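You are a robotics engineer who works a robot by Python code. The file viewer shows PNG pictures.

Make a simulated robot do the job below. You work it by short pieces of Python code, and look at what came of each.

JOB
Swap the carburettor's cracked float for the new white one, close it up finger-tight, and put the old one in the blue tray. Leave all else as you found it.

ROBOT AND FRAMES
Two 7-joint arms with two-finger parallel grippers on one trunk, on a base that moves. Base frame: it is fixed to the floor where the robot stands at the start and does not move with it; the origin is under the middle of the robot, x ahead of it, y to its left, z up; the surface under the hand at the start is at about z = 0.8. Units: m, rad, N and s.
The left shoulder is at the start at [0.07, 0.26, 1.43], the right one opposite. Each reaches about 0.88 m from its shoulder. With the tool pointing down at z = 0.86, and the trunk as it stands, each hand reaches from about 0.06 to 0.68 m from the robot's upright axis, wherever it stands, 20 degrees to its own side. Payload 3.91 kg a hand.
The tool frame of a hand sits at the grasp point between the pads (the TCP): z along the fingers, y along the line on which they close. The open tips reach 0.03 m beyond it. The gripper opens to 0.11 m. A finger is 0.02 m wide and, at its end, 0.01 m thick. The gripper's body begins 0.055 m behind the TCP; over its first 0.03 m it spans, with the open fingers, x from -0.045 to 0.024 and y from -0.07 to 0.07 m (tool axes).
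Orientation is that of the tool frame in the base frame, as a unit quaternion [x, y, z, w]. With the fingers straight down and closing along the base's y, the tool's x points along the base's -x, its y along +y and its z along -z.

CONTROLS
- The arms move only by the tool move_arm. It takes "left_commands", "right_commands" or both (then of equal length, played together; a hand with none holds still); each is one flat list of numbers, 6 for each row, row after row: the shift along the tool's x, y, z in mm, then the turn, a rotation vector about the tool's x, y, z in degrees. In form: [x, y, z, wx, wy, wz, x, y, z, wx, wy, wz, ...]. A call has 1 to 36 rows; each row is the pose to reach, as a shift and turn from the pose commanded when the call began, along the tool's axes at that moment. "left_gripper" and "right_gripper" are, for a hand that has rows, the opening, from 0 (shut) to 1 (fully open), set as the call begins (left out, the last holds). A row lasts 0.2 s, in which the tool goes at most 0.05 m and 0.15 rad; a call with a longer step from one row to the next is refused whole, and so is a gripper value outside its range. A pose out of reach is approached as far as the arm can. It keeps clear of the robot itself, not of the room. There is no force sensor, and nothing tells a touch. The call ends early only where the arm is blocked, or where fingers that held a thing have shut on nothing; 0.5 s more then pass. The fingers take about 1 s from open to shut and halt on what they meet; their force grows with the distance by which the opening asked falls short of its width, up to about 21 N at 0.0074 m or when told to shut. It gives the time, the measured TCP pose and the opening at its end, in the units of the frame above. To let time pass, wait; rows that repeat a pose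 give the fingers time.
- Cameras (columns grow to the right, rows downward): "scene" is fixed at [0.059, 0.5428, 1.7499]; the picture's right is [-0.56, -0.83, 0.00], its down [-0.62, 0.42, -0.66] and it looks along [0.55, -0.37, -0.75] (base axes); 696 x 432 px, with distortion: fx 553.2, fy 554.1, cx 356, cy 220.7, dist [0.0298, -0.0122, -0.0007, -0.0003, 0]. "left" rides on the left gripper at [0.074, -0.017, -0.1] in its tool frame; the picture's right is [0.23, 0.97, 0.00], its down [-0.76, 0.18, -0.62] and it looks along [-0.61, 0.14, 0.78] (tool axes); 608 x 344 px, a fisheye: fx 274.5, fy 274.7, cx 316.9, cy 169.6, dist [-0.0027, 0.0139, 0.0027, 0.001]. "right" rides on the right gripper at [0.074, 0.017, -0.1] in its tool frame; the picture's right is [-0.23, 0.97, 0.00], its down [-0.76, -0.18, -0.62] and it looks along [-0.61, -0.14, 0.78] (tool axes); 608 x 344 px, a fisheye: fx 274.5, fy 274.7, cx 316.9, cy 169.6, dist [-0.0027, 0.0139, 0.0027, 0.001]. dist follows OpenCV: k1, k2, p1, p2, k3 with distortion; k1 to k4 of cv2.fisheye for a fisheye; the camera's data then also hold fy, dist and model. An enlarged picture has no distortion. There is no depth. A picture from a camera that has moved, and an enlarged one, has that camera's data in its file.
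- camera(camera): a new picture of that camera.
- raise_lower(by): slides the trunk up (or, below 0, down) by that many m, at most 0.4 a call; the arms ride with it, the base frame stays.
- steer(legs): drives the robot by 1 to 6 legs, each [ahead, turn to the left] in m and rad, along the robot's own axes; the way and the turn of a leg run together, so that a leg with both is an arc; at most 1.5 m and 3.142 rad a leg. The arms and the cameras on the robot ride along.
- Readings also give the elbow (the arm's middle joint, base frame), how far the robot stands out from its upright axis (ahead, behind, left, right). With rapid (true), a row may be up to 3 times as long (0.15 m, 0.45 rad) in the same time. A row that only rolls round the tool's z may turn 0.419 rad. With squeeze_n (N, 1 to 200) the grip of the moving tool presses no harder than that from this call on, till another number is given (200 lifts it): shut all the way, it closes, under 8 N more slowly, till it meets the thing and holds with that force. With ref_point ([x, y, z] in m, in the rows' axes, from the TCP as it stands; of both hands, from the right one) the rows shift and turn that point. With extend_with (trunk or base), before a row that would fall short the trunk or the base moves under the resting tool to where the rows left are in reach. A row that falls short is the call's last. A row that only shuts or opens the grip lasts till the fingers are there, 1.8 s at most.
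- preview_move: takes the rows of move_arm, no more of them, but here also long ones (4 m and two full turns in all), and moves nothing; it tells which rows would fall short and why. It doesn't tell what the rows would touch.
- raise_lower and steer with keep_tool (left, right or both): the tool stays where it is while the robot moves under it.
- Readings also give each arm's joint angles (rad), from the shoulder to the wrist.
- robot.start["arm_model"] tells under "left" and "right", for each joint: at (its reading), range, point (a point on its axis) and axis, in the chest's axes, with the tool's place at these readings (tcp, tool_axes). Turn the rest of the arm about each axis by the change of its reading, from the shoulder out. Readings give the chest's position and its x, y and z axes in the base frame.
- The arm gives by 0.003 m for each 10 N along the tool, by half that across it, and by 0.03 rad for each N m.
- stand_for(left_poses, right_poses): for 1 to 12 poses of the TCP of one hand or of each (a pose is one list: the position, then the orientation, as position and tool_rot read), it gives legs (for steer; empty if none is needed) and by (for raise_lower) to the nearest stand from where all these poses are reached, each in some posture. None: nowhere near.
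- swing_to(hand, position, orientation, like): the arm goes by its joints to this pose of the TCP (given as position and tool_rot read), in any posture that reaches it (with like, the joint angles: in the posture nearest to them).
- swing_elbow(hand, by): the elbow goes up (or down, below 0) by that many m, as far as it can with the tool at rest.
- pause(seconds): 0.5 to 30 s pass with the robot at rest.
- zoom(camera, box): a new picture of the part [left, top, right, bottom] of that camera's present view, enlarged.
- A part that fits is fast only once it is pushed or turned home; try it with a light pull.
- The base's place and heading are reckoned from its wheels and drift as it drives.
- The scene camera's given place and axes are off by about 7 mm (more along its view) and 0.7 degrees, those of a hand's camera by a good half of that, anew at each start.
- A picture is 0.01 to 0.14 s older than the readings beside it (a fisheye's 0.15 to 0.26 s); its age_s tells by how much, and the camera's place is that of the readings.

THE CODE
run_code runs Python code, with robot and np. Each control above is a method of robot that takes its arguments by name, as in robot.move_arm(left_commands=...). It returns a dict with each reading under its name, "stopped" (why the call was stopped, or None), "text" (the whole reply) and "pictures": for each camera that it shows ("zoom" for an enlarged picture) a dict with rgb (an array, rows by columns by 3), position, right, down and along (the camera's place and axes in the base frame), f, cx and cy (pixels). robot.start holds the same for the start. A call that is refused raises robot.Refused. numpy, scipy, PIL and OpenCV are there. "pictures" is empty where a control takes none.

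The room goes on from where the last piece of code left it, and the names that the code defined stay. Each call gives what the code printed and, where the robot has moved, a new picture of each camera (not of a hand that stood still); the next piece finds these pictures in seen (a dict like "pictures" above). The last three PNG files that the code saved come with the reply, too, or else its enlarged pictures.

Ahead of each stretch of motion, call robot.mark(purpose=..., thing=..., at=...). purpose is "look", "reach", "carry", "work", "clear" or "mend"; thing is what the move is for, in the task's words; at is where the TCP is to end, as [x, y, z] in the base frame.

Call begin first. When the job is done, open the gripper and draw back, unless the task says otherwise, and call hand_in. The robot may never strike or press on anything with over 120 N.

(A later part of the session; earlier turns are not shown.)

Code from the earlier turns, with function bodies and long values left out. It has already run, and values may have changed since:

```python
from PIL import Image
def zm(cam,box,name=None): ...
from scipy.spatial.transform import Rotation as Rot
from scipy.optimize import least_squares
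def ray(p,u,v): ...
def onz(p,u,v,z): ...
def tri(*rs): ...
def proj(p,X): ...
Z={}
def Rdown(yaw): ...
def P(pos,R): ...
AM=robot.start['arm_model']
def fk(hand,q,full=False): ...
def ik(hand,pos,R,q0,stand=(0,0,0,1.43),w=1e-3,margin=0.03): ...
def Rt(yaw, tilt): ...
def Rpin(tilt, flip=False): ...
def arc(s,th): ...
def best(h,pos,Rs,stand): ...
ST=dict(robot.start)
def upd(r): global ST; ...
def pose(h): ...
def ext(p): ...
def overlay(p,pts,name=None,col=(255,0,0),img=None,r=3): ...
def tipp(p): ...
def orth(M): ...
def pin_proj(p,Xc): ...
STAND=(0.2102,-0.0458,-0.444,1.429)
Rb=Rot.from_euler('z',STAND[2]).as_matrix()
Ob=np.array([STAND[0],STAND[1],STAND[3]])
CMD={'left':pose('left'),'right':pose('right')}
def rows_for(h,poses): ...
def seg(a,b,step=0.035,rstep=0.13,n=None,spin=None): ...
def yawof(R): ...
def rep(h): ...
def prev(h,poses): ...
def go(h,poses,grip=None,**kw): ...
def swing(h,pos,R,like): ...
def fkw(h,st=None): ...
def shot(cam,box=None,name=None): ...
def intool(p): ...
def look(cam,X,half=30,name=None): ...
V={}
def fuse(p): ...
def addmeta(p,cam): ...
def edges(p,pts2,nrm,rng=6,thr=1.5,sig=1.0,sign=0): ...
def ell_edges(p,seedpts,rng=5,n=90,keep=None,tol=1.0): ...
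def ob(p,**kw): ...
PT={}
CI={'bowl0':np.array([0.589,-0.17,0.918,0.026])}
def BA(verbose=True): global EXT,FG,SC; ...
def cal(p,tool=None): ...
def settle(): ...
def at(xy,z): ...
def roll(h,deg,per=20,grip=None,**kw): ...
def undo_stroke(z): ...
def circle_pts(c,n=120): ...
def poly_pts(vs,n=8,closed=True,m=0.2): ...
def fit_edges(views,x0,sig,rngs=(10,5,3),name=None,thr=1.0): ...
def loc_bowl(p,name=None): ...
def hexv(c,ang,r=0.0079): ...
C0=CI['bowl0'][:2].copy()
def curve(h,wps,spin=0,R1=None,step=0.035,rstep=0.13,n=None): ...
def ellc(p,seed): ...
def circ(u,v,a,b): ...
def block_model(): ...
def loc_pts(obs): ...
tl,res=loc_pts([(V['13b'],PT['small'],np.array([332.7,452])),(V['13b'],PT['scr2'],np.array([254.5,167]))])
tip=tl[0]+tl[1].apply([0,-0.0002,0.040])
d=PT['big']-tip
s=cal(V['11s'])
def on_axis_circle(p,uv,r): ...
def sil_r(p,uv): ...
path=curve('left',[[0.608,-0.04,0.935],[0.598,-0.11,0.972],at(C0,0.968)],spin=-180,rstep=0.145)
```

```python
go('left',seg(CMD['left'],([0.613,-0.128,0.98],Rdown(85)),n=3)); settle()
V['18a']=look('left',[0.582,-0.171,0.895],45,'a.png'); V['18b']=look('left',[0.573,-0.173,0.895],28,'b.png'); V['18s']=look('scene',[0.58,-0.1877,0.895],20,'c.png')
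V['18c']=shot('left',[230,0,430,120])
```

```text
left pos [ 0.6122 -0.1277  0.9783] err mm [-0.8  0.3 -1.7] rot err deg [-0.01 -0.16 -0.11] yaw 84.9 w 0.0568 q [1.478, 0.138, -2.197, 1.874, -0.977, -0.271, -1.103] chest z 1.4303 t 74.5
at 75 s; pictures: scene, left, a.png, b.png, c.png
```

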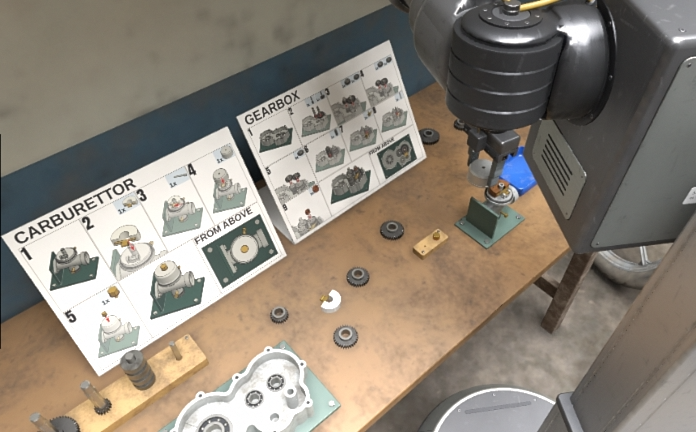

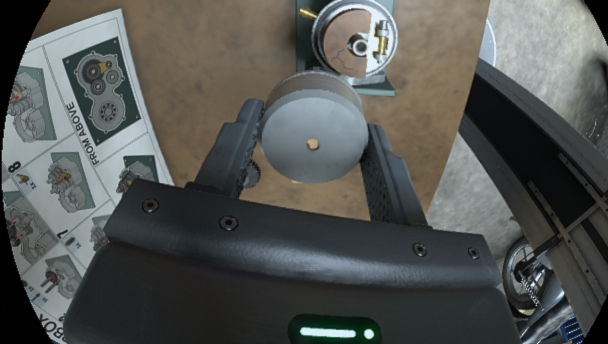

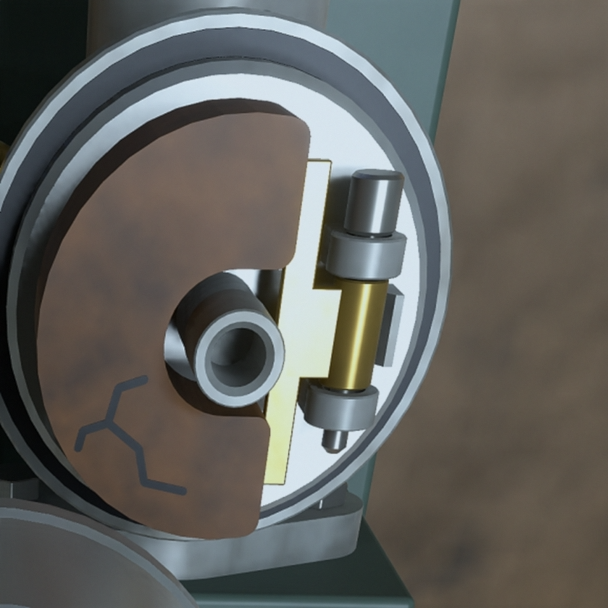

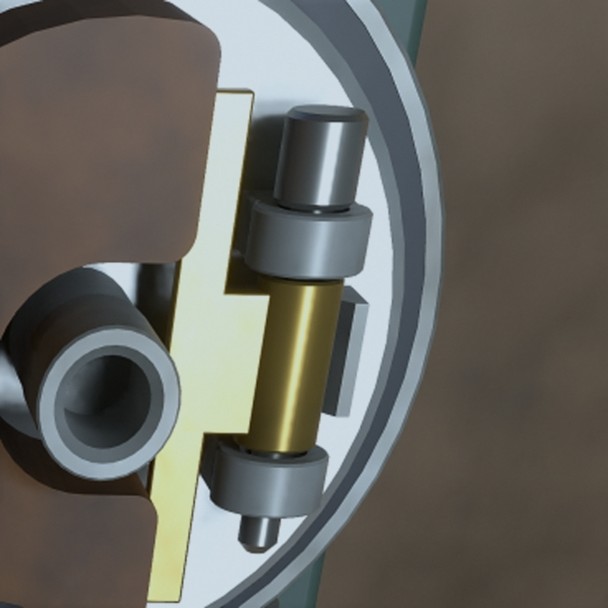

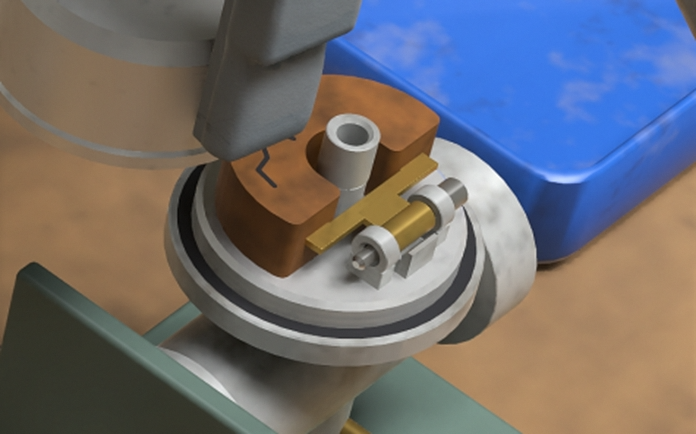

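```python
d=PT['pNL']-PT['pNR']; print(np.degrees(np.arctan2(d[1],d[0]))-90,np.linalg.norm(d)); d=PT['pFL']-PT['pNL']; print(np.degrees(np.arctan2(d[1],d[0])),np.linalg.norm(d))
TH=7.4; C0=CI['bowl0'][:2].copy()
RC=Rot.from_euler('z',TH,degrees=True); U,Vv,Zz=RC.as_matrix().T
def W(u,v,z): return at(C0,0)+(U*u+Vv*v+Zz*z)/1000     # carb frame mm -> world m
def Cf(X): return (RC.inv().apply(np.array(X)-at(C0,0))*1000).round(2)
a,b,s=cal(V['18a']),cal(V['18b']),cal(V['18s'])
def T2(n,p,uv,q,uv2):
    X,res=tri(ray(p,*uv),ray(q,*uv2)); print(n,Cf(X),res[0]); return X
T2('post',a,(240,358),s,(352.5,132))
T2('bar-',b,(254,90),s,(438,163)); T2('bar+',b,(181,602),s,(320,252)); T2('bar+in',b,(147,602),s,(306,241))
T2('tab+',b,(204,433),s,(365,219)); T2('tab-',b,(225,294),s,(395,196)); T2('tip',b,(256,548),s,(358,264))
Image.fromarray(V['18s']['rgb'][90:320,270:500]).resize((920,920),Image.BICUBIC).save('a.png')
Image.fromarray(V['18c']['rgb']).save('b.png')
```

```text
7.4462579563999896 0.1098701094285908
7.382006268071359 0.07195992470553386
post [  0.13  -0.05 915.81] 0.48
bar- [ -9.72 -17.97 902.76] 0.53
bar+ [ -9.94  18.1  902.31] 0.44
bar+in [ -6.76  18.14 902.87] 0.13
tab+ [ -9.92   4.91 902.64] 0.69
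tab- [ -9.83  -4.75 902.44] 0.49
tip [-15.96  13.98 900.86] 0.72
at 75 s; pictures: a.png, b.png
```

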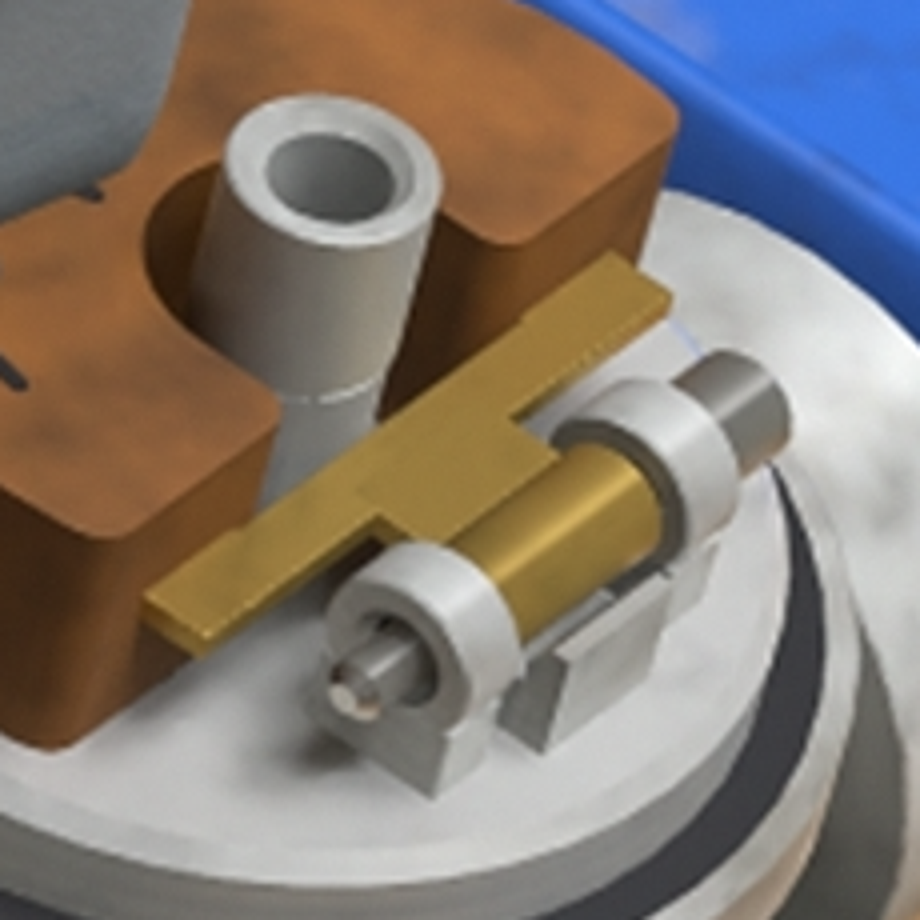

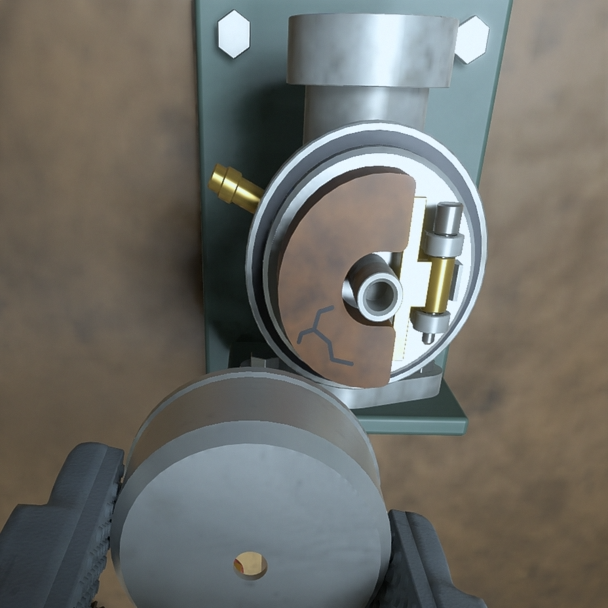

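```python
def Wm(A): A=np.atleast_2d(A); return at(C0,0)+RC.apply(A)/1000
def hcirc(r,z,a0=0,a1=360,n=40,c=(0,0)):
    t=np.radians(np.linspace(a0,a1,n,endpoint=False)); return np.c_[c[0]+r*np.cos(t),c[1]+r*np.sin(t),np.full(n,z)],np.c_[-np.sin(t),np.cos(t),np.zeros(n)]
def vcirc(u,v,z,r,a0=0,a1=360,n=16):  # circle about an axis along v; angle from +u toward +z
    t=np.radians(np.linspace(a0,a1,n)); return np.c_[u+r*np.cos(t),np.full(n,v),z+r*np.sin(t)],np.c_[-np.sin(t),np.zeros(n),np.cos(t)]
def vsil(p,u,z,r,v0,v1,n=6,sides=(-1,1)):
    c=RC.inv().apply(np.array(p['position'])-at(C0,0))*1000; d=np.array([c[0]-u,c[2]-z]); D=np.linalg.norm(d); d/=D; X=[]
    for sg in sides:
        w=d*r*r/D+sg*np.array([-d[1],d[0]])*r*np.sqrt(1-(r/D)**2)
        X+=[[u+w[0],v,z+w[1]] for v in np.linspace(v0,v1,n)]
    X=np.array(X); return X,np.tile([0,1.,0],(len(X),1))
def cat(p,parts): return p,Wm(np.vstack([x for x,_ in parts])),RC.apply(np.vstack([t for _,t in parts]))
def rad(p,uv,z): X=Cf(onz(p,*uv,z/1000)); return X[:2],round(np.hypot(*X[:2]),2)
a17=cal(V['17a'])
for z in (890,892,894): print('deck',z,rad(a,(240,73),z),rad(a,(419,270),z),rad(a,(24,300),z),rad(s,(350,306),z),rad(s,(468,232),z),rad(a17,(300,169),z))
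for z in (886,888,890): print('gasket out',z,rad(a,(240,26),z),rad(a,(441,260),z),rad(s,(350,342),z),rad(s,(178,220),z),rad(a17,(300,141),z))
for z in (908,910,912): print('float top',z,rad(a,(250,112),z),rad(a,(37,330),z),rad(a,(220,539),z),rad(a,(303,200),z),rad(s,(345,74),z),rad(s,(415,135),z),rad(s,(250,200),z))
for z in (901,902):
    print(z)
    for n,uv in dict(headL=(280,160),headR=(362,165),headend=(328,112),headtop=(326,122),headin=(315,206),postL=(248,235),postR=(368,245),barL=(256,370),barR=(330,370),tipL=(240,530),tipR=(278,530),post2L=(213,478),post2R=(325,483)).items(): print('  ',n,rad(b,uv,z)[0])
```

```text
deck 890 (array([  0.26, -24.63]), np.float64(24.63)) (array([-25.02,  -4.6 ]), np.float64(25.44)) (array([24.76, -0.17]), np.float64(24.76)) (array([-17.48,  13.94]), np.float64(22.36)) (array([-19.88, -19.49]), np.float64(27.84)) (array([  6.91, -23.92]), np.float64(24.9))
deck 892 (array([  0.55, -24.77]), np.float64(24.78)) (array([-24.46,  -4.95]), np.float64(24.96)) (array([24.8 , -0.57]), np.float64(24.81)) (array([-18.45,  15.72]), np.float64(24.24)) (array([-20.85, -17.63]), np.float64(27.3)) (array([  7.01, -24.45]), np.float64(25.44))
deck 894 (array([  0.84, -24.91]), np.float64(24.92)) (array([-23.91,  -5.3 ]), np.float64(24.49)) (array([24.84, -0.96]), np.float64(24.86)) (array([-19.43,  17.5 ]), np.float64(26.15)) (array([-21.82, -15.77]), np.float64(26.92)) (array([  7.12, -24.98]), np.float64(25.97))
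gasket out 886 (array([  0.27, -28.88]), np.float64(28.88)) (array([-28.7 ,  -5.11]), np.float64(29.15)) (array([-21.77,  18.02]), np.float64(28.26)) (array([22.3 , 17.49]), np.float64(28.34)) (array([  7.99, -28.21]), np.float64(29.32))
gasket out 888 (array([  0.55, -28.97]), np.float64(28.98)) (array([-28.12,  -5.44]), np.float64(28.64)) (array([-22.74,  19.79]), np.float64(30.15)) (array([21.24, 19.25]), np.float64(28.67)) (array([  8.08, -28.68]), np.float64(29.8))
gasket out 890 (array([  0.84, -29.07]), np.float64(29.08)) (array([-27.54,  -5.78]), np.float64(28.14)) (array([-23.7 ,  21.55]), np.float64(32.03)) (array([20.17, 21.02]), np.float64(29.13)) (array([  8.17, -29.16]), np.float64(30.28))
float top 908 (array([  1.35, -22.46]), np.float64(22.5)) (array([23.47, -0.57]), np.float64(23.48)) (array([-0.99, 23.54]), np.float64(23.56)) (array([ -5.65, -14.39]), np.float64(15.46)) (array([ 15.29, -19.34]), np.float64(24.65)) (array([ -4.84, -16.17]), np.float64(16.88)) (array([ 4.91, 22.15]), np.float64(22.69))
float top 910 (array([  1.66, -22.64]), np.float64(22.7)) (array([23.53, -1.  ]), np.float64(23.55)) (array([-0.65, 22.84]), np.float64(22.85)) (array([ -5.26, -14.66]), np.float64(15.58)) (array([ 14.22, -17.44]), np.float64(22.5)) (array([ -5.87, -14.28]), np.float64(15.44)) (array([ 3.86, 23.95]), np.float64(24.26))
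float top 912 (array([  1.97, -22.82]), np.float64(22.9)) (array([23.59, -1.43]), np.float64(23.63)) (array([-0.32, 22.13]), np.float64(22.13)) (array([ -4.87, -14.93]), np.float64(15.7)) (array([ 13.14, -15.54]), np.float64(20.35)) (array([ -6.89, -12.39]), np.float64(14.18)) (array([ 2.81, 25.74]), np.float64(25.89))
901
   headL [-12.31 -13.14]
   headR [-18.41 -12.94]
   headend [-15.25 -16.23]
   headtop [-15.23 -15.6 ]
   headin [-15.45 -10.23]
   postL [-10.79  -8.22]
   postR [-19.92  -7.74]
   barL [-12.99   1.02]
   barR [-18.74   0.91]
   tipL [-13.76  12.93]
   tipR [-16.84  12.87]
   post2L [-10.92   9.  ]
   post2R [-19.96   9.19]
902
   headL [-12.09 -13.28]
   headR [-18.15 -13.08]
   headend [-15.01 -16.35]
   headtop [-14.99 -15.73]
   headin [-15.21 -10.38]
   postL [-10.57  -8.39]
   postR [-19.66  -7.91]
   barL [-12.77   0.81]
   barR [-18.49   0.69]
   tipL [-13.52  12.65]
   tipR [-16.59  12.58]
   post2L [-10.71   8.74]
   post2R [-19.69   8.93]
at 75 s; pictures: none, as the robot has not moved
```

```python
G=dict(deck_r=24.8,deck_z=892.5,rim_r=30.3,rim_z=887,gas_r=29,post_r=4.5,post_z=915.5,pu=-15.4,pz=901,eye_r=4.4,eye_a=6.4,eye_b=10.2,head_r=3,head_v=-17,pin_r=1.5,hu=-15.4,hz=901,bar_u=-9.7,bar_z=902.5,bar_v=18,tab_v=4.8,bu=-15.9,bz=901,b_r=2.8,fl_z=910,fl_r=22.8,fl_u=0.5,fl_f=-5.5)
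def shifted(p,d):
    q=dict(p); q['position']=np.array(p['position'])+np.array(d)/1000; return q
def line(a,b,n=6): return poly_pts([np.array(a,float),np.array(b,float)],n,False,0.1)
GK=list(G)
def gg(x): return dict(zip(GK,x[9:]))
def v18a(x):
    g=gg(x); p=shifted(a,x[0:3])
    return cat(p,[hcirc(g['deck_r'],g['deck_z'],150,350),hcirc(g['gas_r'],g['rim_z'],160,330),hcirc(g['post_r'],g['post_z'],-40,140,12),hcirc(g['fl_r'],g['fl_z'],-95,95,30,(g['fl_u'],0)),
      line([g['fl_f'],-19,g['fl_z']],[g['fl_f'],-10,g['fl_z']]),line([g['fl_f'],10,g['fl_z']],[g['fl_f'],19,g['fl_z']])])
def v18b(x):
    g=gg(x); p=shifted(b,x[0:3])
    return cat(p,[vsil(p,g['hu'],g['hz'],g['head_r'],-15.5,-11.5),vsil(p,g['hu'],g['hz'],g['pin_r'],12.4,13,3),vsil(p,g['pu'],g['pz'],g['eye_r'],-9.3,-7.2,4),vsil(p,g['pu'],g['pz'],g['eye_r'],7.2,9.3,4),
       vsil(p,g['bu'],g['bz'],g['b_r'],-4,4),
       vcirc(g['pu'],-g['eye_a'],g['pz'],g['eye_r'],10,150,10),vcirc(g['pu'],-g['eye_b'],g['pz'],g['eye_r'],10,150,10),vcirc(g['pu'],g['eye_a'],g['pz'],g['eye_r'],10,150,10),vcirc(g['pu'],g['eye_b'],g['pz'],g['eye_r'],10,150,10),
       line([g['bar_u'],-17,g['bar_z']],[g['bar_u'],-6,g['bar_z']]),line([g['bar_u'],6,g['bar_z']],[g['bar_u'],17,g['bar_z']]),line([-7,-g['bar_v'],g['bar_z']],[-9.5,-g['bar_v'],g['bar_z']],3),
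       line([-10,-g['tab_v'],g['bar_z']],[-12.5,-g['tab_v'],g['bar_z']],3),line([-10,g['tab_v'],g['bar_z']],[-12.5,g['tab_v'],g['bar_z']],3)])
def v17(x):
    g=gg(x); p=shifted(a17,x[3:6]); return cat(p,[hcirc(g['deck_r'],g['deck_z'],215,330,20),hcirc(g['gas_r'],g['rim_z'],200,340,20)])
def vs(x):
    g=gg(x); p=shifted(s,x[6:9])
    return cat(p,[hcirc(g['deck_r'],g['deck_z'],70,215,30),hcirc(g['gas_r'],g['rim_z'],40,200),hcirc(g['post_r'],g['post_z'],0,360,20),hcirc(g['fl_r'],g['fl_z'],-95,-50,10,(g['fl_u'],0)),hcirc(g['fl_r'],g['fl_z'],60,95,8,(g['fl_u'],0)),
      line([g['fl_f'],-19,g['fl_z']],[g['fl_f'],-10,g['fl_z']]),line([g['fl_f'],10,g['fl_z']],[g['fl_f'],19,g['fl_z']]),
      vcirc(g['pu'],g['eye_b'],g['pz'],g['eye_r'],0,200,12),vcirc(g['pu'],-g['eye_a'],g['pz'],g['eye_r'],40,200,12),vcirc(g['pu'],-g['eye_b'],g['pz'],g['eye_r'],50,190,10),vcirc(g['pu'],g['eye_a'],g['pz'],g['eye_r'],50,190,10),
      vsil(p,g['hu'],g['hz'],g['head_r'],-15.8,-14,3),vsil(p,g['bu'],g['bz'],g['b_r'],-4,2,5,(1,)),
      line([g['bar_u'],-17,g['bar_z']],[g['bar_u'],-6,g['bar_z']]),line([g['bar_u'],6,g['bar_z']],[g['bar_u'],17,g['bar_z']]),line([-7,-g['bar_v'],g['bar_z']],[-9.5,-g['bar_v'],g['bar_z']],3),line([-7,g['bar_v'],g['bar_z']],[-9.5,g['bar_v'],g['bar_z']],3)])
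x0=np.r_[np.zeros(9),list(G.values())]
x,k,n=fit_edges([v18a,v18b,vs,v17],x0,np.r_[[0.5]*6,[0.3]*3,[1.0]*len(G)],rngs=(5,4,2.5))
print(k,n,x[:9].round(2)); GF=gg(x); print({k:round(float(v),2) for k,v in GF.items()})
ims=[]
for vf,nm in [(v18a,'a.png'),(v18b,'b.png')]:
    p,X,T=vf(x); overlay(p,X,nm,r=1.5)
def big(p,X,box,k,name,lines=None):
    l,t,r,bm=box; q=dict(p); q['rgb']=np.array(Image.fromarray(p['rgb'][t:bm,l:r]).resize(((r-l)*k,(bm-t)*k),Image.BICUBIC)); q['f']=p['f']*k; q['cx']=(p['cx']-l+0.5)*k-0.5; q['cy']=(p['cy']-t+0.5)*k-0.5
    if X is not None: overlay(q,X,name,r=1.5)
    else: Image.fromarray(q['rgb']).save(name)
    return q
p,X,T=vs(x); _=big(p,X,(160,60,500,370),3,'c.png'); XFIT=x
```

```text
code41:10: RuntimeWarning: invalid value encountered in sqrt
  w=d*r*r/D+sg*np.array([-d[1],d[0]])*r*np.sqrt(1-(r/D)**2)
425 437 [-0.48 -0.49  0.34 -0.63  0.2   0.18  0.05  0.6  -0.11]
{'deck_r': 25.26, 'deck_z': 893.75, 'rim_r': 30.3, 'rim_z': 887.73, 'gas_r': 29.3, 'post_r': 3.95, 'post_z': 915.69, 'pu': -16.03, 'pz': 900.49, 'eye_r': 4.43, 'eye_a': 6.47, 'eye_b': 10.51, 'head_r': 3.0, 'head_v': -17.0, 'pin_r': 1.59, 'hu': -15.97, 'hz': 900.48, 'bar_u': -10.08, 'bar_z': 902.52, 'bar_v': 17.83, 'tab_v': 4.87, 'bu': -16.58, 'bz': 900.62, 'b_r': 2.7, 'fl_z': 908.8, 'fl_r': 22.94, 'fl_u': 0.01, 'fl_f': -6.0}
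at 75 s; pictures: a.png, b.png, c.png
```

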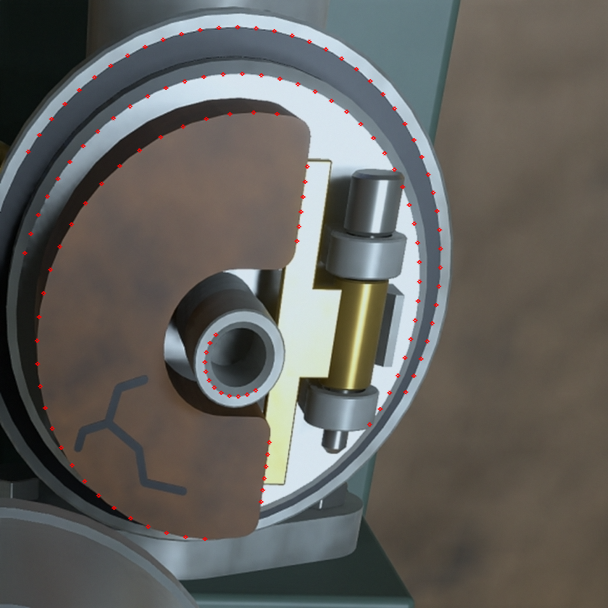

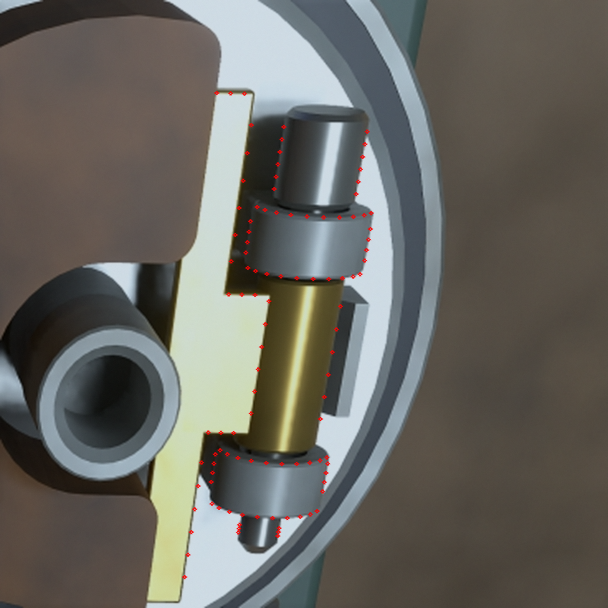

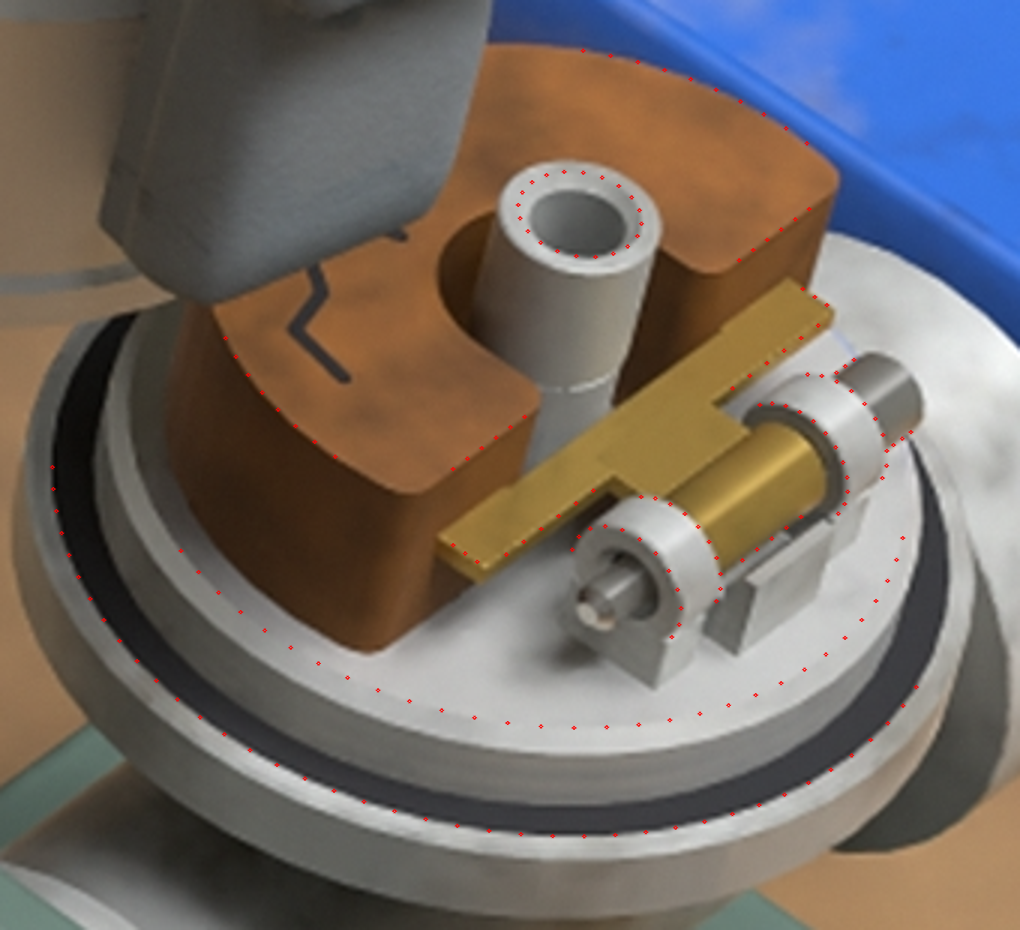

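```python
BOWL_XY=np.array([0.70,-0.075])
path=curve('left',[[0.665,-0.09,0.945],[0.697,-0.077,0.89],at(BOWL_XY,0.848)],spin=-40,step=0.03)
path+=[(at(BOWL_XY,z),path[-1][1]) for z in (0.8435,0.841)]
prev('left',path); go('left',path); settle()
V['19s']=look('scene',[0.695,-0.09,0.815],30,'a.png'); V['19a']=shot('left',[235,50,395,210],'b.png'); V['19t']=look('scene',[0.58,-0.1877,0.895],20,'c.png')
print(fuse(V['19a'])[0])
```

```text
every row is in reach
left pos [ 0.6997 -0.0753  0.8408] err mm [-0.3 -0.3 -0.2] rot err deg [ 0.19 -0.17 -0.08] yaw 44.9 w 0.0568 q [1.19, 0.281, -2.215, 1.381, -0.777, -0.234, -2.358] chest z 1.4299 t 77.5
[ 0.6994 -0.0746  0.8411]
at 78 s; pictures: scene, left, a.png, b.png, c.png
```

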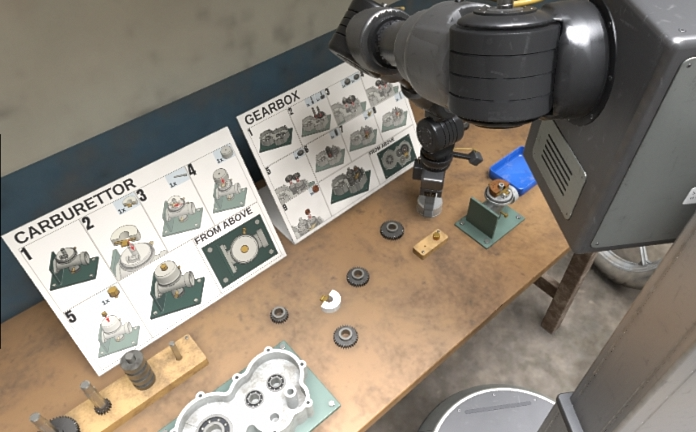

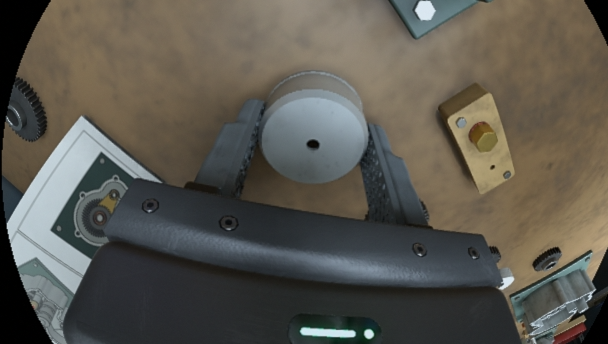

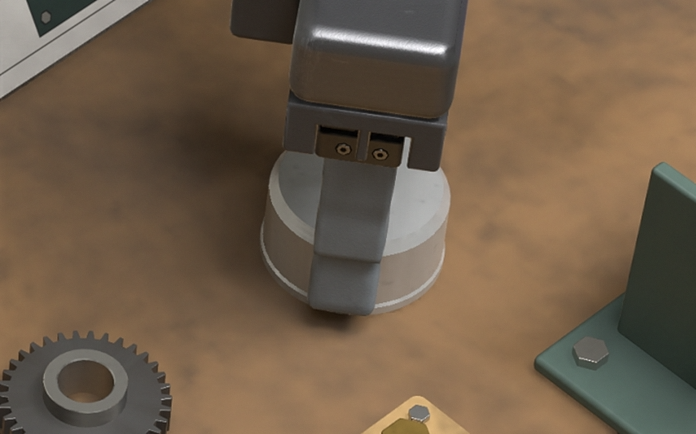

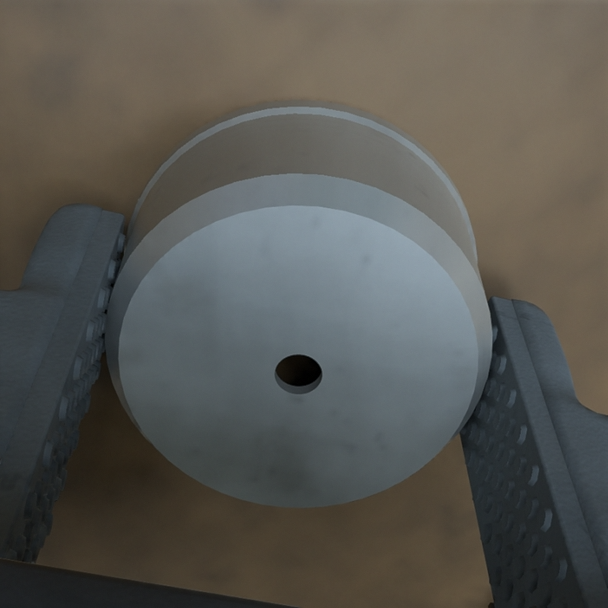

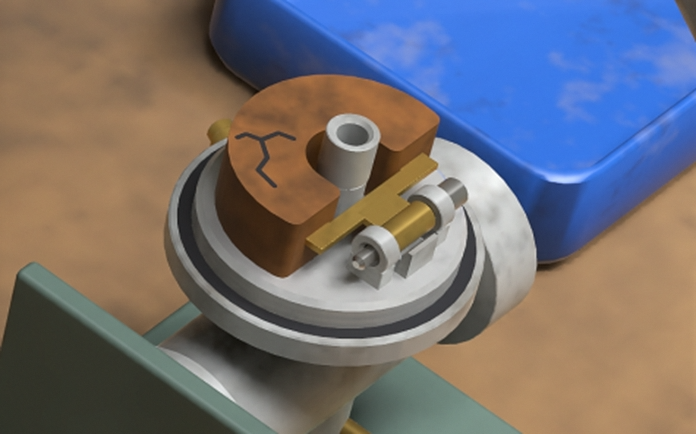

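```python
BOWL_REST=CMD['left']
def sd_ext(d2,dz): return np.minimum(np.maximum(d2,dz),0)+np.hypot(np.maximum(d2,0),np.maximum(dz,0))
def sd_box(X,lo,hi):
    q=np.maximum(np.array(lo)-X,X-np.array(hi)); return np.linalg.norm(np.maximum(q,0),axis=1)+np.minimum(q.max(1),0)
def SDF(X):
    u,v,z=X.T; r=np.hypot(u,v)
    return dict(deck=sd_ext(r-26.3,z-893.7),rim=sd_ext(r-31,z-887.8),post=sd_ext(r-5,z-915.7),
      fl=sd_ext(sd_ext(r-23,-6.4-u),z-909),bar=sd_box(X,[-10.1,-18,901],[-6,18,902.6]),
      eye=sd_ext(np.hypot(u+16,np.maximum(z-900.5,0))-4.5,np.abs(np.abs(v)-8.5)-2))
def Rgrip(phi,al,camplus=True):
    ph,al=np.radians([phi,al]); d=np.array([np.sin(ph),0,np.cos(ph)]); e=np.array([np.cos(ph),0,-np.sin(ph)]); v=np.array([0,1.,0])
    z=np.cos(al)*e+np.sin(al)*v; x=(-np.sin(al)*e+np.cos(al)*v)*(1 if camplus else -1); return np.stack([x,np.cross(z,x),z],1)
def fingpts(w):
    g=np.mgrid[-10:10.01:1,0:10.31:1.03,8:30.01:1].reshape(3,-1).T; g=g[(np.abs(g[:,0])>9.9)|(g[:,1]<0.1)|(g[:,1]>10.2)|(g[:,2]>29.9)]
    A=g+[0,w/2,0]; return np.vstack([A,A*[1,-1,1]])
FP=fingpts(6.0); FPo=fingpts(9.0)
def gripeval(phi,al,ce,cv,hv=(-20,-14.7)):
    # corner of the pad (x=+10,z=30) placed at e=ce, v=cv
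    M=Rgrip(phi,al); e=np.array([np.cos(np.radians(phi)),0,-np.sin(np.radians(phi))])
    tcp=np.array([-16,cv,900.5])+ce*e-M@[10,0,30]
    L=(np.array([[-16,v,900.5] for v in np.linspace(*hv,54)])-tcp)@M; m=np.minimum(10-np.abs(L[:,0]),30-L[:,2])
    return tcp,M,m.max(),(m>0.5).sum()*0.1,{k:round(float(d.min()),1) for k,d in SDF(FP@M.T+tcp).items()},min(d.min() for d in SDF(FPo@M.T+tcp).values())
res=[]
for phi in (25,30,34,38,42):
    for al in (0,15,30,45,60,90):
        bst=None
        for ce in (1.5,2,2.5,3):
            for cv in (-16,-17,-18,-19,-20):
                tcp,M,mm,ln,cl,clo=gripeval(phi,al,ce,cv); c=min(cl.values()); sc=min(c+1.0,mm,ln*0.7)
                if bst is None or sc>bst[0]: bst=(round(sc,2),phi,al,ce,cv,round(mm,1),round(ln,1),cl,round(clo,1))
        res.append(bst)
for r_ in sorted(res,key=lambda r:-r[0])[:16]: print(*r_)
```

```text
1.2 42 0 1.5 -17 1.5 2.5 {'deck': 0.2, 'rim': 1.8, 'post': 13.0, 'fl': 0.3, 'bar': 1.5, 'eye': 6.5} -0.0
1.05 34 0 1.5 -18 1.5 1.5 {'deck': 0.1, 'rim': 0.8, 'post': 14.4, 'fl': 1.7, 'bar': 2.2, 'eye': 7.5} -0.4
1.05 38 0 1.5 -18 1.5 1.5 {'deck': 0.3, 'rim': 1.3, 'post': 14.2, 'fl': 0.9, 'bar': 1.9, 'eye': 7.5} 0.1
0.8 38 15 1.5 -17 2.2 2.1 {'deck': -0.2, 'rim': 0.5, 'post': 13.2, 'fl': -0.2, 'bar': 1.6, 'eye': 6.5} -0.3
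0.77 34 15 1.5 -18 1.5 1.1 {'deck': 0.1, 'rim': 0.2, 'post': 14.4, 'fl': 0.7, 'bar': 2.2, 'eye': 7.5} -0.7
0.7 30 0 1.5 -18 1.5 1.5 {'deck': -0.3, 'rim': 0.4, 'post': 14.7, 'fl': 2.6, 'bar': 2.6, 'eye': 7.5} -0.9
0.7 30 15 1.5 -18 1.5 1.1 {'deck': -0.3, 'rim': -0.2, 'post': 14.7, 'fl': 1.5, 'bar': 2.5, 'eye': 7.5} -1.1
0.6 42 15 1.5 -18 1.5 1.1 {'deck': 0.6, 'rim': 1.3, 'post': 14.0, 'fl': -0.4, 'bar': 1.5, 'eye': 7.5} -0.6
0.4 34 30 1.5 -18 1.0 0.6 {'deck': -0.0, 'rim': -0.6, 'post': 14.4, 'fl': -0.2, 'bar': 1.9, 'eye': 7.5} -1.0
0.35 25 0 1.5 -19 1.0 0.5 {'deck': -0.3, 'rim': 0.0, 'post': 16.0, 'fl': 3.6, 'bar': 3.1, 'eye': 8.5} -1.3
0.3 38 30 1.5 -18 1.0 0.6 {'deck': 0.3, 'rim': -0.2, 'post': 14.2, 'fl': -0.7, 'bar': 1.6, 'eye': 7.5} -0.6
0.2 25 15 1.5 -18 1.5 1.1 {'deck': -0.8, 'rim': -0.6, 'post': 15.1, 'fl': 2.7, 'bar': 2.9, 'eye': 7.5} -1.7
0.0 30 30 1.5 -19 0.1 0.0 {'deck': 0.1, 'rim': -0.8, 'post': 15.6, 'fl': 0.7, 'bar': 2.8, 'eye': 8.5} -1.3
0.0 42 30 1.5 -18 1.0 0.6 {'deck': 0.6, 'rim': 0.3, 'post': 14.0, 'fl': -1.0, 'bar': 1.4, 'eye': 7.5} -1.0
-0.1 25 30 1.5 -19 0.1 0.0 {'deck': -0.3, 'rim': -1.1, 'post': 16.0, 'fl': 1.8, 'bar': 3.1, 'eye': 8.5} -1.9
-0.35 34 45 1.5 -19 -0.4 0.0 {'deck': 0.3, 'rim': -1.2, 'post': 15.4, 'fl': -0.5, 'bar': 2.3, 'eye': 8.5} -1.2
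at 78 s; pictures: none, as the robot has not moved
```

```python
def Rw(M): return RC*Rot.from_matrix(M)
qR=np.array(ST['right_joint angles'])
rng=np.random.default_rng(0)
def allik(h,pos,R,n=14):
    rg=np.array(AM[h]['range']); out=[]
    for i in range(n):
        q,e=ik(h,pos,R,rng.uniform(rg[:,0],rg[:,1]),STAND,margin=0.08,w=1e-4)
        if e<3e-4:
            t,RT,pts,_=fk(h,q,True); out.append((q,Rb@pts[3]+Ob,Rb@pts[4]+Ob))
    return sorted(out,key=lambda o:o[1][2])
for cp in (True,False):
    M=Rgrip(40,0,cp); tcp=gripeval(40,0,1.7,-17)[0]; print(cp,W(*tcp),Rw(M).as_matrix().T)
    for q,el,wr in allik('right',W(*tcp),Rw(M)): print('  ',q.round(2),el.round(2),wr.round(2))
# new float
lf,sf=cal(Z['l_fl']),cal(Z['s_fl'])
V['20s']=look('scene',[0.60,0.232,0.81],18,'a.png')
_=big(Z['l_fl'],None,(110,290,410,490),3,'b.png'); LFB=_
```

```text
True [ 0.5555 -0.2014  0.9187] [[-0.1288  0.9917  0.    ]
 [ 0.6374  0.0828  0.766 ]
 [ 0.7597  0.0987 -0.6428]]
   [-0.1   0.17 -0.91  1.83  0.35 -0.77  1.57] [ 0.13 -0.34  1.05] [ 0.33 -0.23  1.04]
   [-0.24  0.03 -0.67  1.83  0.2  -0.74  1.39] [ 0.11 -0.27  1.06] [ 0.33 -0.22  1.04]
False [ 0.5555 -0.2014  0.9187] [[ 0.1288 -0.9917 -0.    ]
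 [-0.6374 -0.0828 -0.766 ]
 [ 0.7597  0.0987 -0.6428]]
   [-0.25  0.01 -0.65  1.83  0.19 -0.74 -1.77] [ 0.1  -0.27  1.06] [ 0.33 -0.22  1.04]
   [-0.26 -0.   -0.63  1.83  0.18 -0.74 -1.78] [ 0.1  -0.26  1.06] [ 0.33 -0.22  1.04]
   [-0.32 -0.09 -0.51  1.84  0.09 -0.73 -1.88] [ 0.1  -0.23  1.06] [ 0.33 -0.21  1.04]
   [ 0.19  0.32 -1.36  1.82  0.58 -0.84 -1.28] [ 0.19 -0.42  1.07] [ 0.34 -0.25  1.03]
   [ 0.85  0.21 -2.32  1.79  0.9  -1.08 -0.58] [ 0.38 -0.48  1.17] [ 0.37 -0.28  1.04]
   [ 0.95  0.14 -2.48  1.79  0.92 -1.14 -0.41] [ 0.41 -0.47  1.19] [ 0.38 -0.29  1.04]
at 78 s; pictures: a.png, b.png
```

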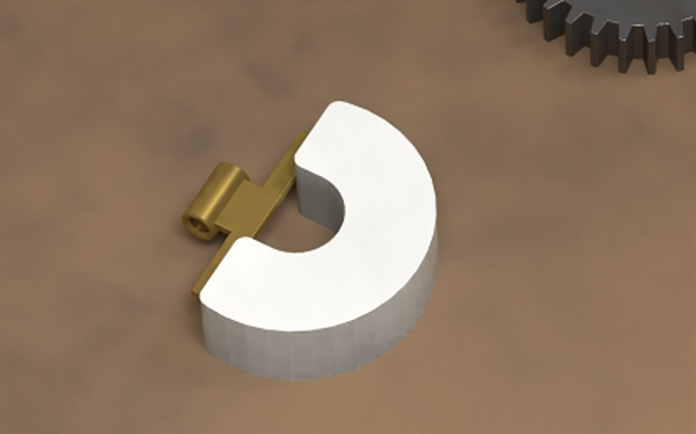

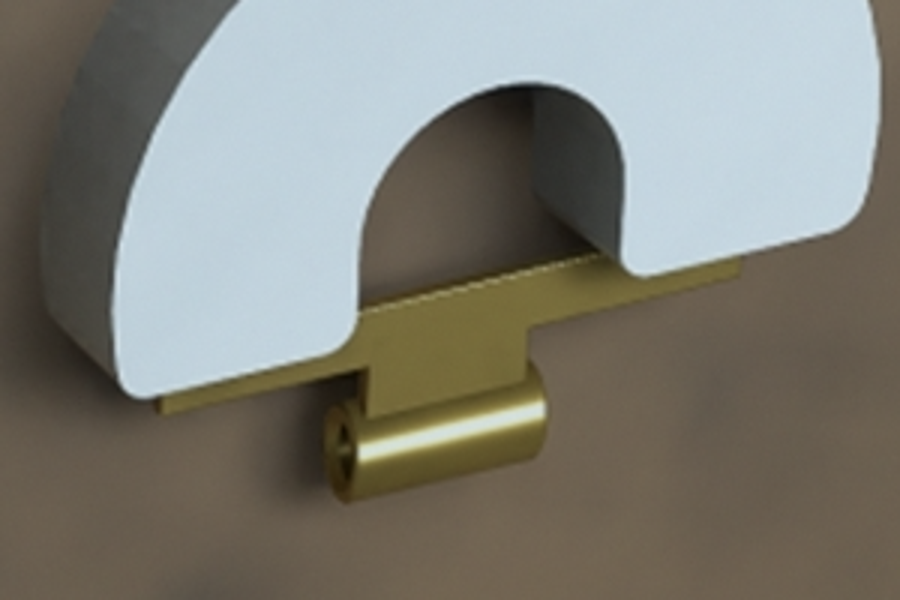

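```python
def sil_local(c,u,z,r,v0,v1,n=6,sides=(-1,1)):
    d=np.array([c[0]-u,c[2]-z]); D=np.linalg.norm(d); d/=D; X=[]
    for sg in sides:
        w=d*r*r/D+sg*np.array([-d[1],d[0]])*r*np.sqrt(max(0,1-(r/D)**2)); X+=[[u+w[0],v,z+w[1]] for v in np.linspace(v0,v1,n)]
    return np.array(X),np.tile([0,1.,0],(len(X),1))
def place(p,o,R,parts): return p,o+R.apply(np.vstack([x for x,_ in parts]))/1000,R.apply(np.vstack([t for _,t in parts]))
lf,sf=cal(Z['l_fl']),cal(V['20s'])
A_,_r=tri(ray(lf,110+161/3,290+414/3),ray(sf,299,131)); B_,_r2=tri(ray(lf,110+740/3,290+274/3),ray(sf,191,290)); print(A_,B_,_r,_r2,np.linalg.norm(A_-B_))
vv=(A_-B_)/np.linalg.norm(A_-B_); yaw0=np.degrees(np.arctan2(vv[1],vv[0]))-90; o0=(A_+B_)/2+Rot.from_euler('z',yaw0,degrees=True).apply([0.010,0,0.0063]); print(yaw0,o0)
def nf(x): return o0+x[:3]/1000,Rot.from_euler('z',yaw0+x[3],degrees=True)
def vl(x):
    o,R=nf(x); p=shifted(lf,x[10:13]); c=R.inv().apply(p['position']-o)*1000; zb,bu,bz,br,th=x[4:9]
    return place(p,o,R,[hcirc(23,0,-95,95,30),hcirc(x[9],0,-85,85,12),line([-6,-19,0],[-6,-10,0]),line([-6,10,0],[-6,19,0]),line([-10,-17,zb],[-10,-6,zb]),line([-10,6,zb],[-10,17,zb]),sil_local(c,bu,bz,br,-4,4,6,(1,)),hcirc(23,-th,10,90,10)])
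def vs2(x):
    o,R=nf(x); p=sf; c=R.inv().apply(p['position']-o)*1000; zb,bu,bz,br,th=x[4:9]
    return place(p,o,R,[hcirc(23,0,-95,95,30),hcirc(x[9],0,-85,85,12),line([-6,-19,0],[-6,-10,0]),line([-6,10,0],[-6,19,0]),line([-10,-17,zb],[-10,-6,zb]),line([-10,6,zb],[-10,17,zb]),line([-10,5,zb],[-13,5,zb],3),line([-10,-5,zb],[-13,-5,zb],3),
       sil_local(c,bu,bz,br,-4,4,6,(1,)),vcirc(bu,-6,bz,br,60,300,14),vcirc(bu,6,bz,br,40,160,8),hcirc(23,-th,-95,-10,10)])
x,k,n=fit_edges([vl,vs2],[0,0,0,0,-6.3,-16.2,-7.5,2.9,14,8,0,0,0],[2,2,2,3,1,1,1.5,0.5,1,1,.7,.7,.7],rngs=(8,5,3,2),name='a.png')
print(k,n,x.round(2),nf(x)[0],yaw0+x[3]); NF=nf(x); NFY=yaw0+x[3]
```

```text
[0.6236 0.2432 0.8082] [0.6066 0.2747 0.8086] [np.float64(0.08), np.float64(0.08)] [np.float64(0.07), np.float64(0.07)] 0.03581278123053295
-151.67267192317814 [0.6063 0.2542 0.8147]
185 188 [ -0.62   0.22   1.15  -0.44  -6.52 -16.39  -7.98   2.84  15.04   7.94  -0.66   0.28   0.9 ] [0.6057 0.2544 0.8158] -152.11682690452443
at 78 s; pictures: a.png
```

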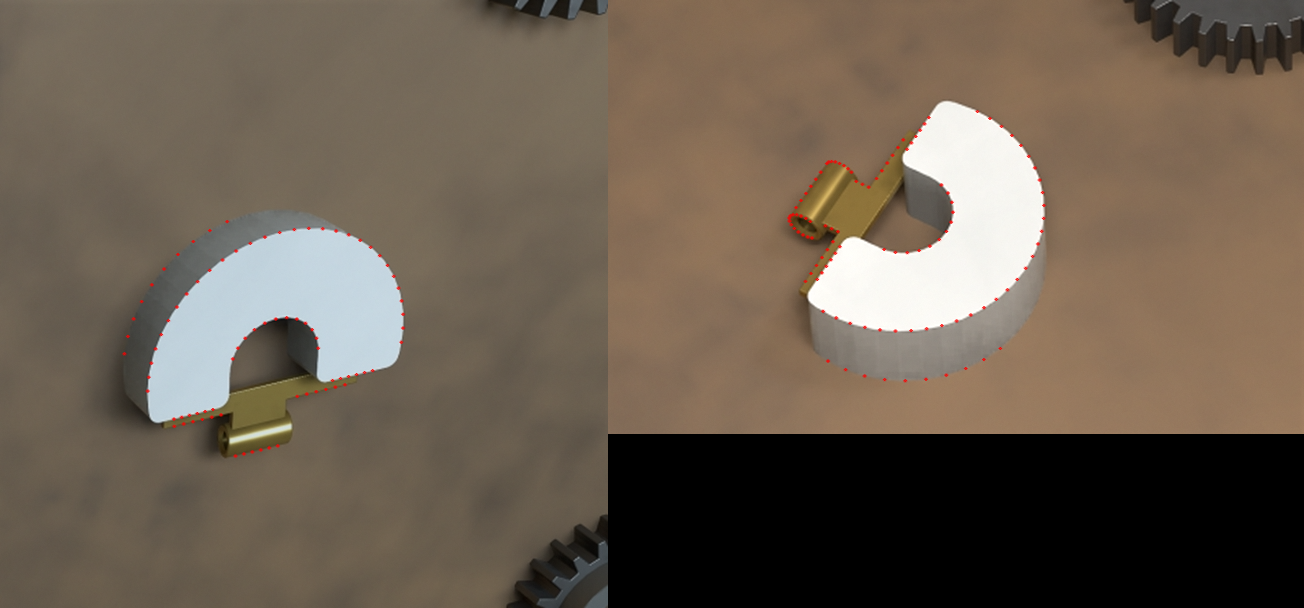

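```python
robot.mark(purpose='clear',thing='float bowl',at=list(at(BOWL_XY,0.885)))
go('left',[CMD['left']],grip=0.072)
go('left',seg(CMD['left'],(at(BOWL_XY,0.88),CMD['left'][1]),n=2))
robot.mark(purpose='reach',thing='tip of the float hinge pin',at=list(W(-22.3,-7.5,927)))
path=curve('left',[[0.685,-0.088,0.935],[0.635,-0.13,0.968],W(-20,-6,960),W(-22.3,-7.5,942)],R1=Rdown(TH))
prev('left',path); go('left',path,grip=0.05); settle()
V['21a']=look('left',W(-10,0,900),55,'a.png'); V['21b']=look('left',W(-16,0,900),32,'b.png'); V['21s']=look('scene',[0.58,-0.1877,0.895],20,'c.png')
```

```text
left pos [ 0.6997 -0.0753  0.8403] err mm [-0.3 -0.3 -0.7] rot err deg [ 0.19 -0.17 -0.08] yaw 44.9 w 0.072 q [1.189, 0.279, -2.215, 1.379, -0.777, -0.234, -2.358] chest z 1.43 t 78.8
left pos [ 0.6991 -0.0749  0.8808] err mm [-0.9  0.1  0.8] rot err deg [ 0.19 -0.17 -0.08] yaw 44.9 w 0.072 q [1.269, 0.319, -2.189, 1.515, -0.846, -0.253, -2.288] chest z 1.4299 t 79.7
every row is in reach
left pos [ 0.5687 -0.1825  0.9432] err mm [ 0.4 -2.4  1.2] rot err deg [ 0.24 -0.1   0.28] yaw 7.7 w 0.0499 q [1.361, -0.035, -2.166, 1.702, -1.014, -0.281, -2.416] chest z 1.43 t 81.9
at 82 s; pictures: scene, left, a.png, b.png, c.png
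```

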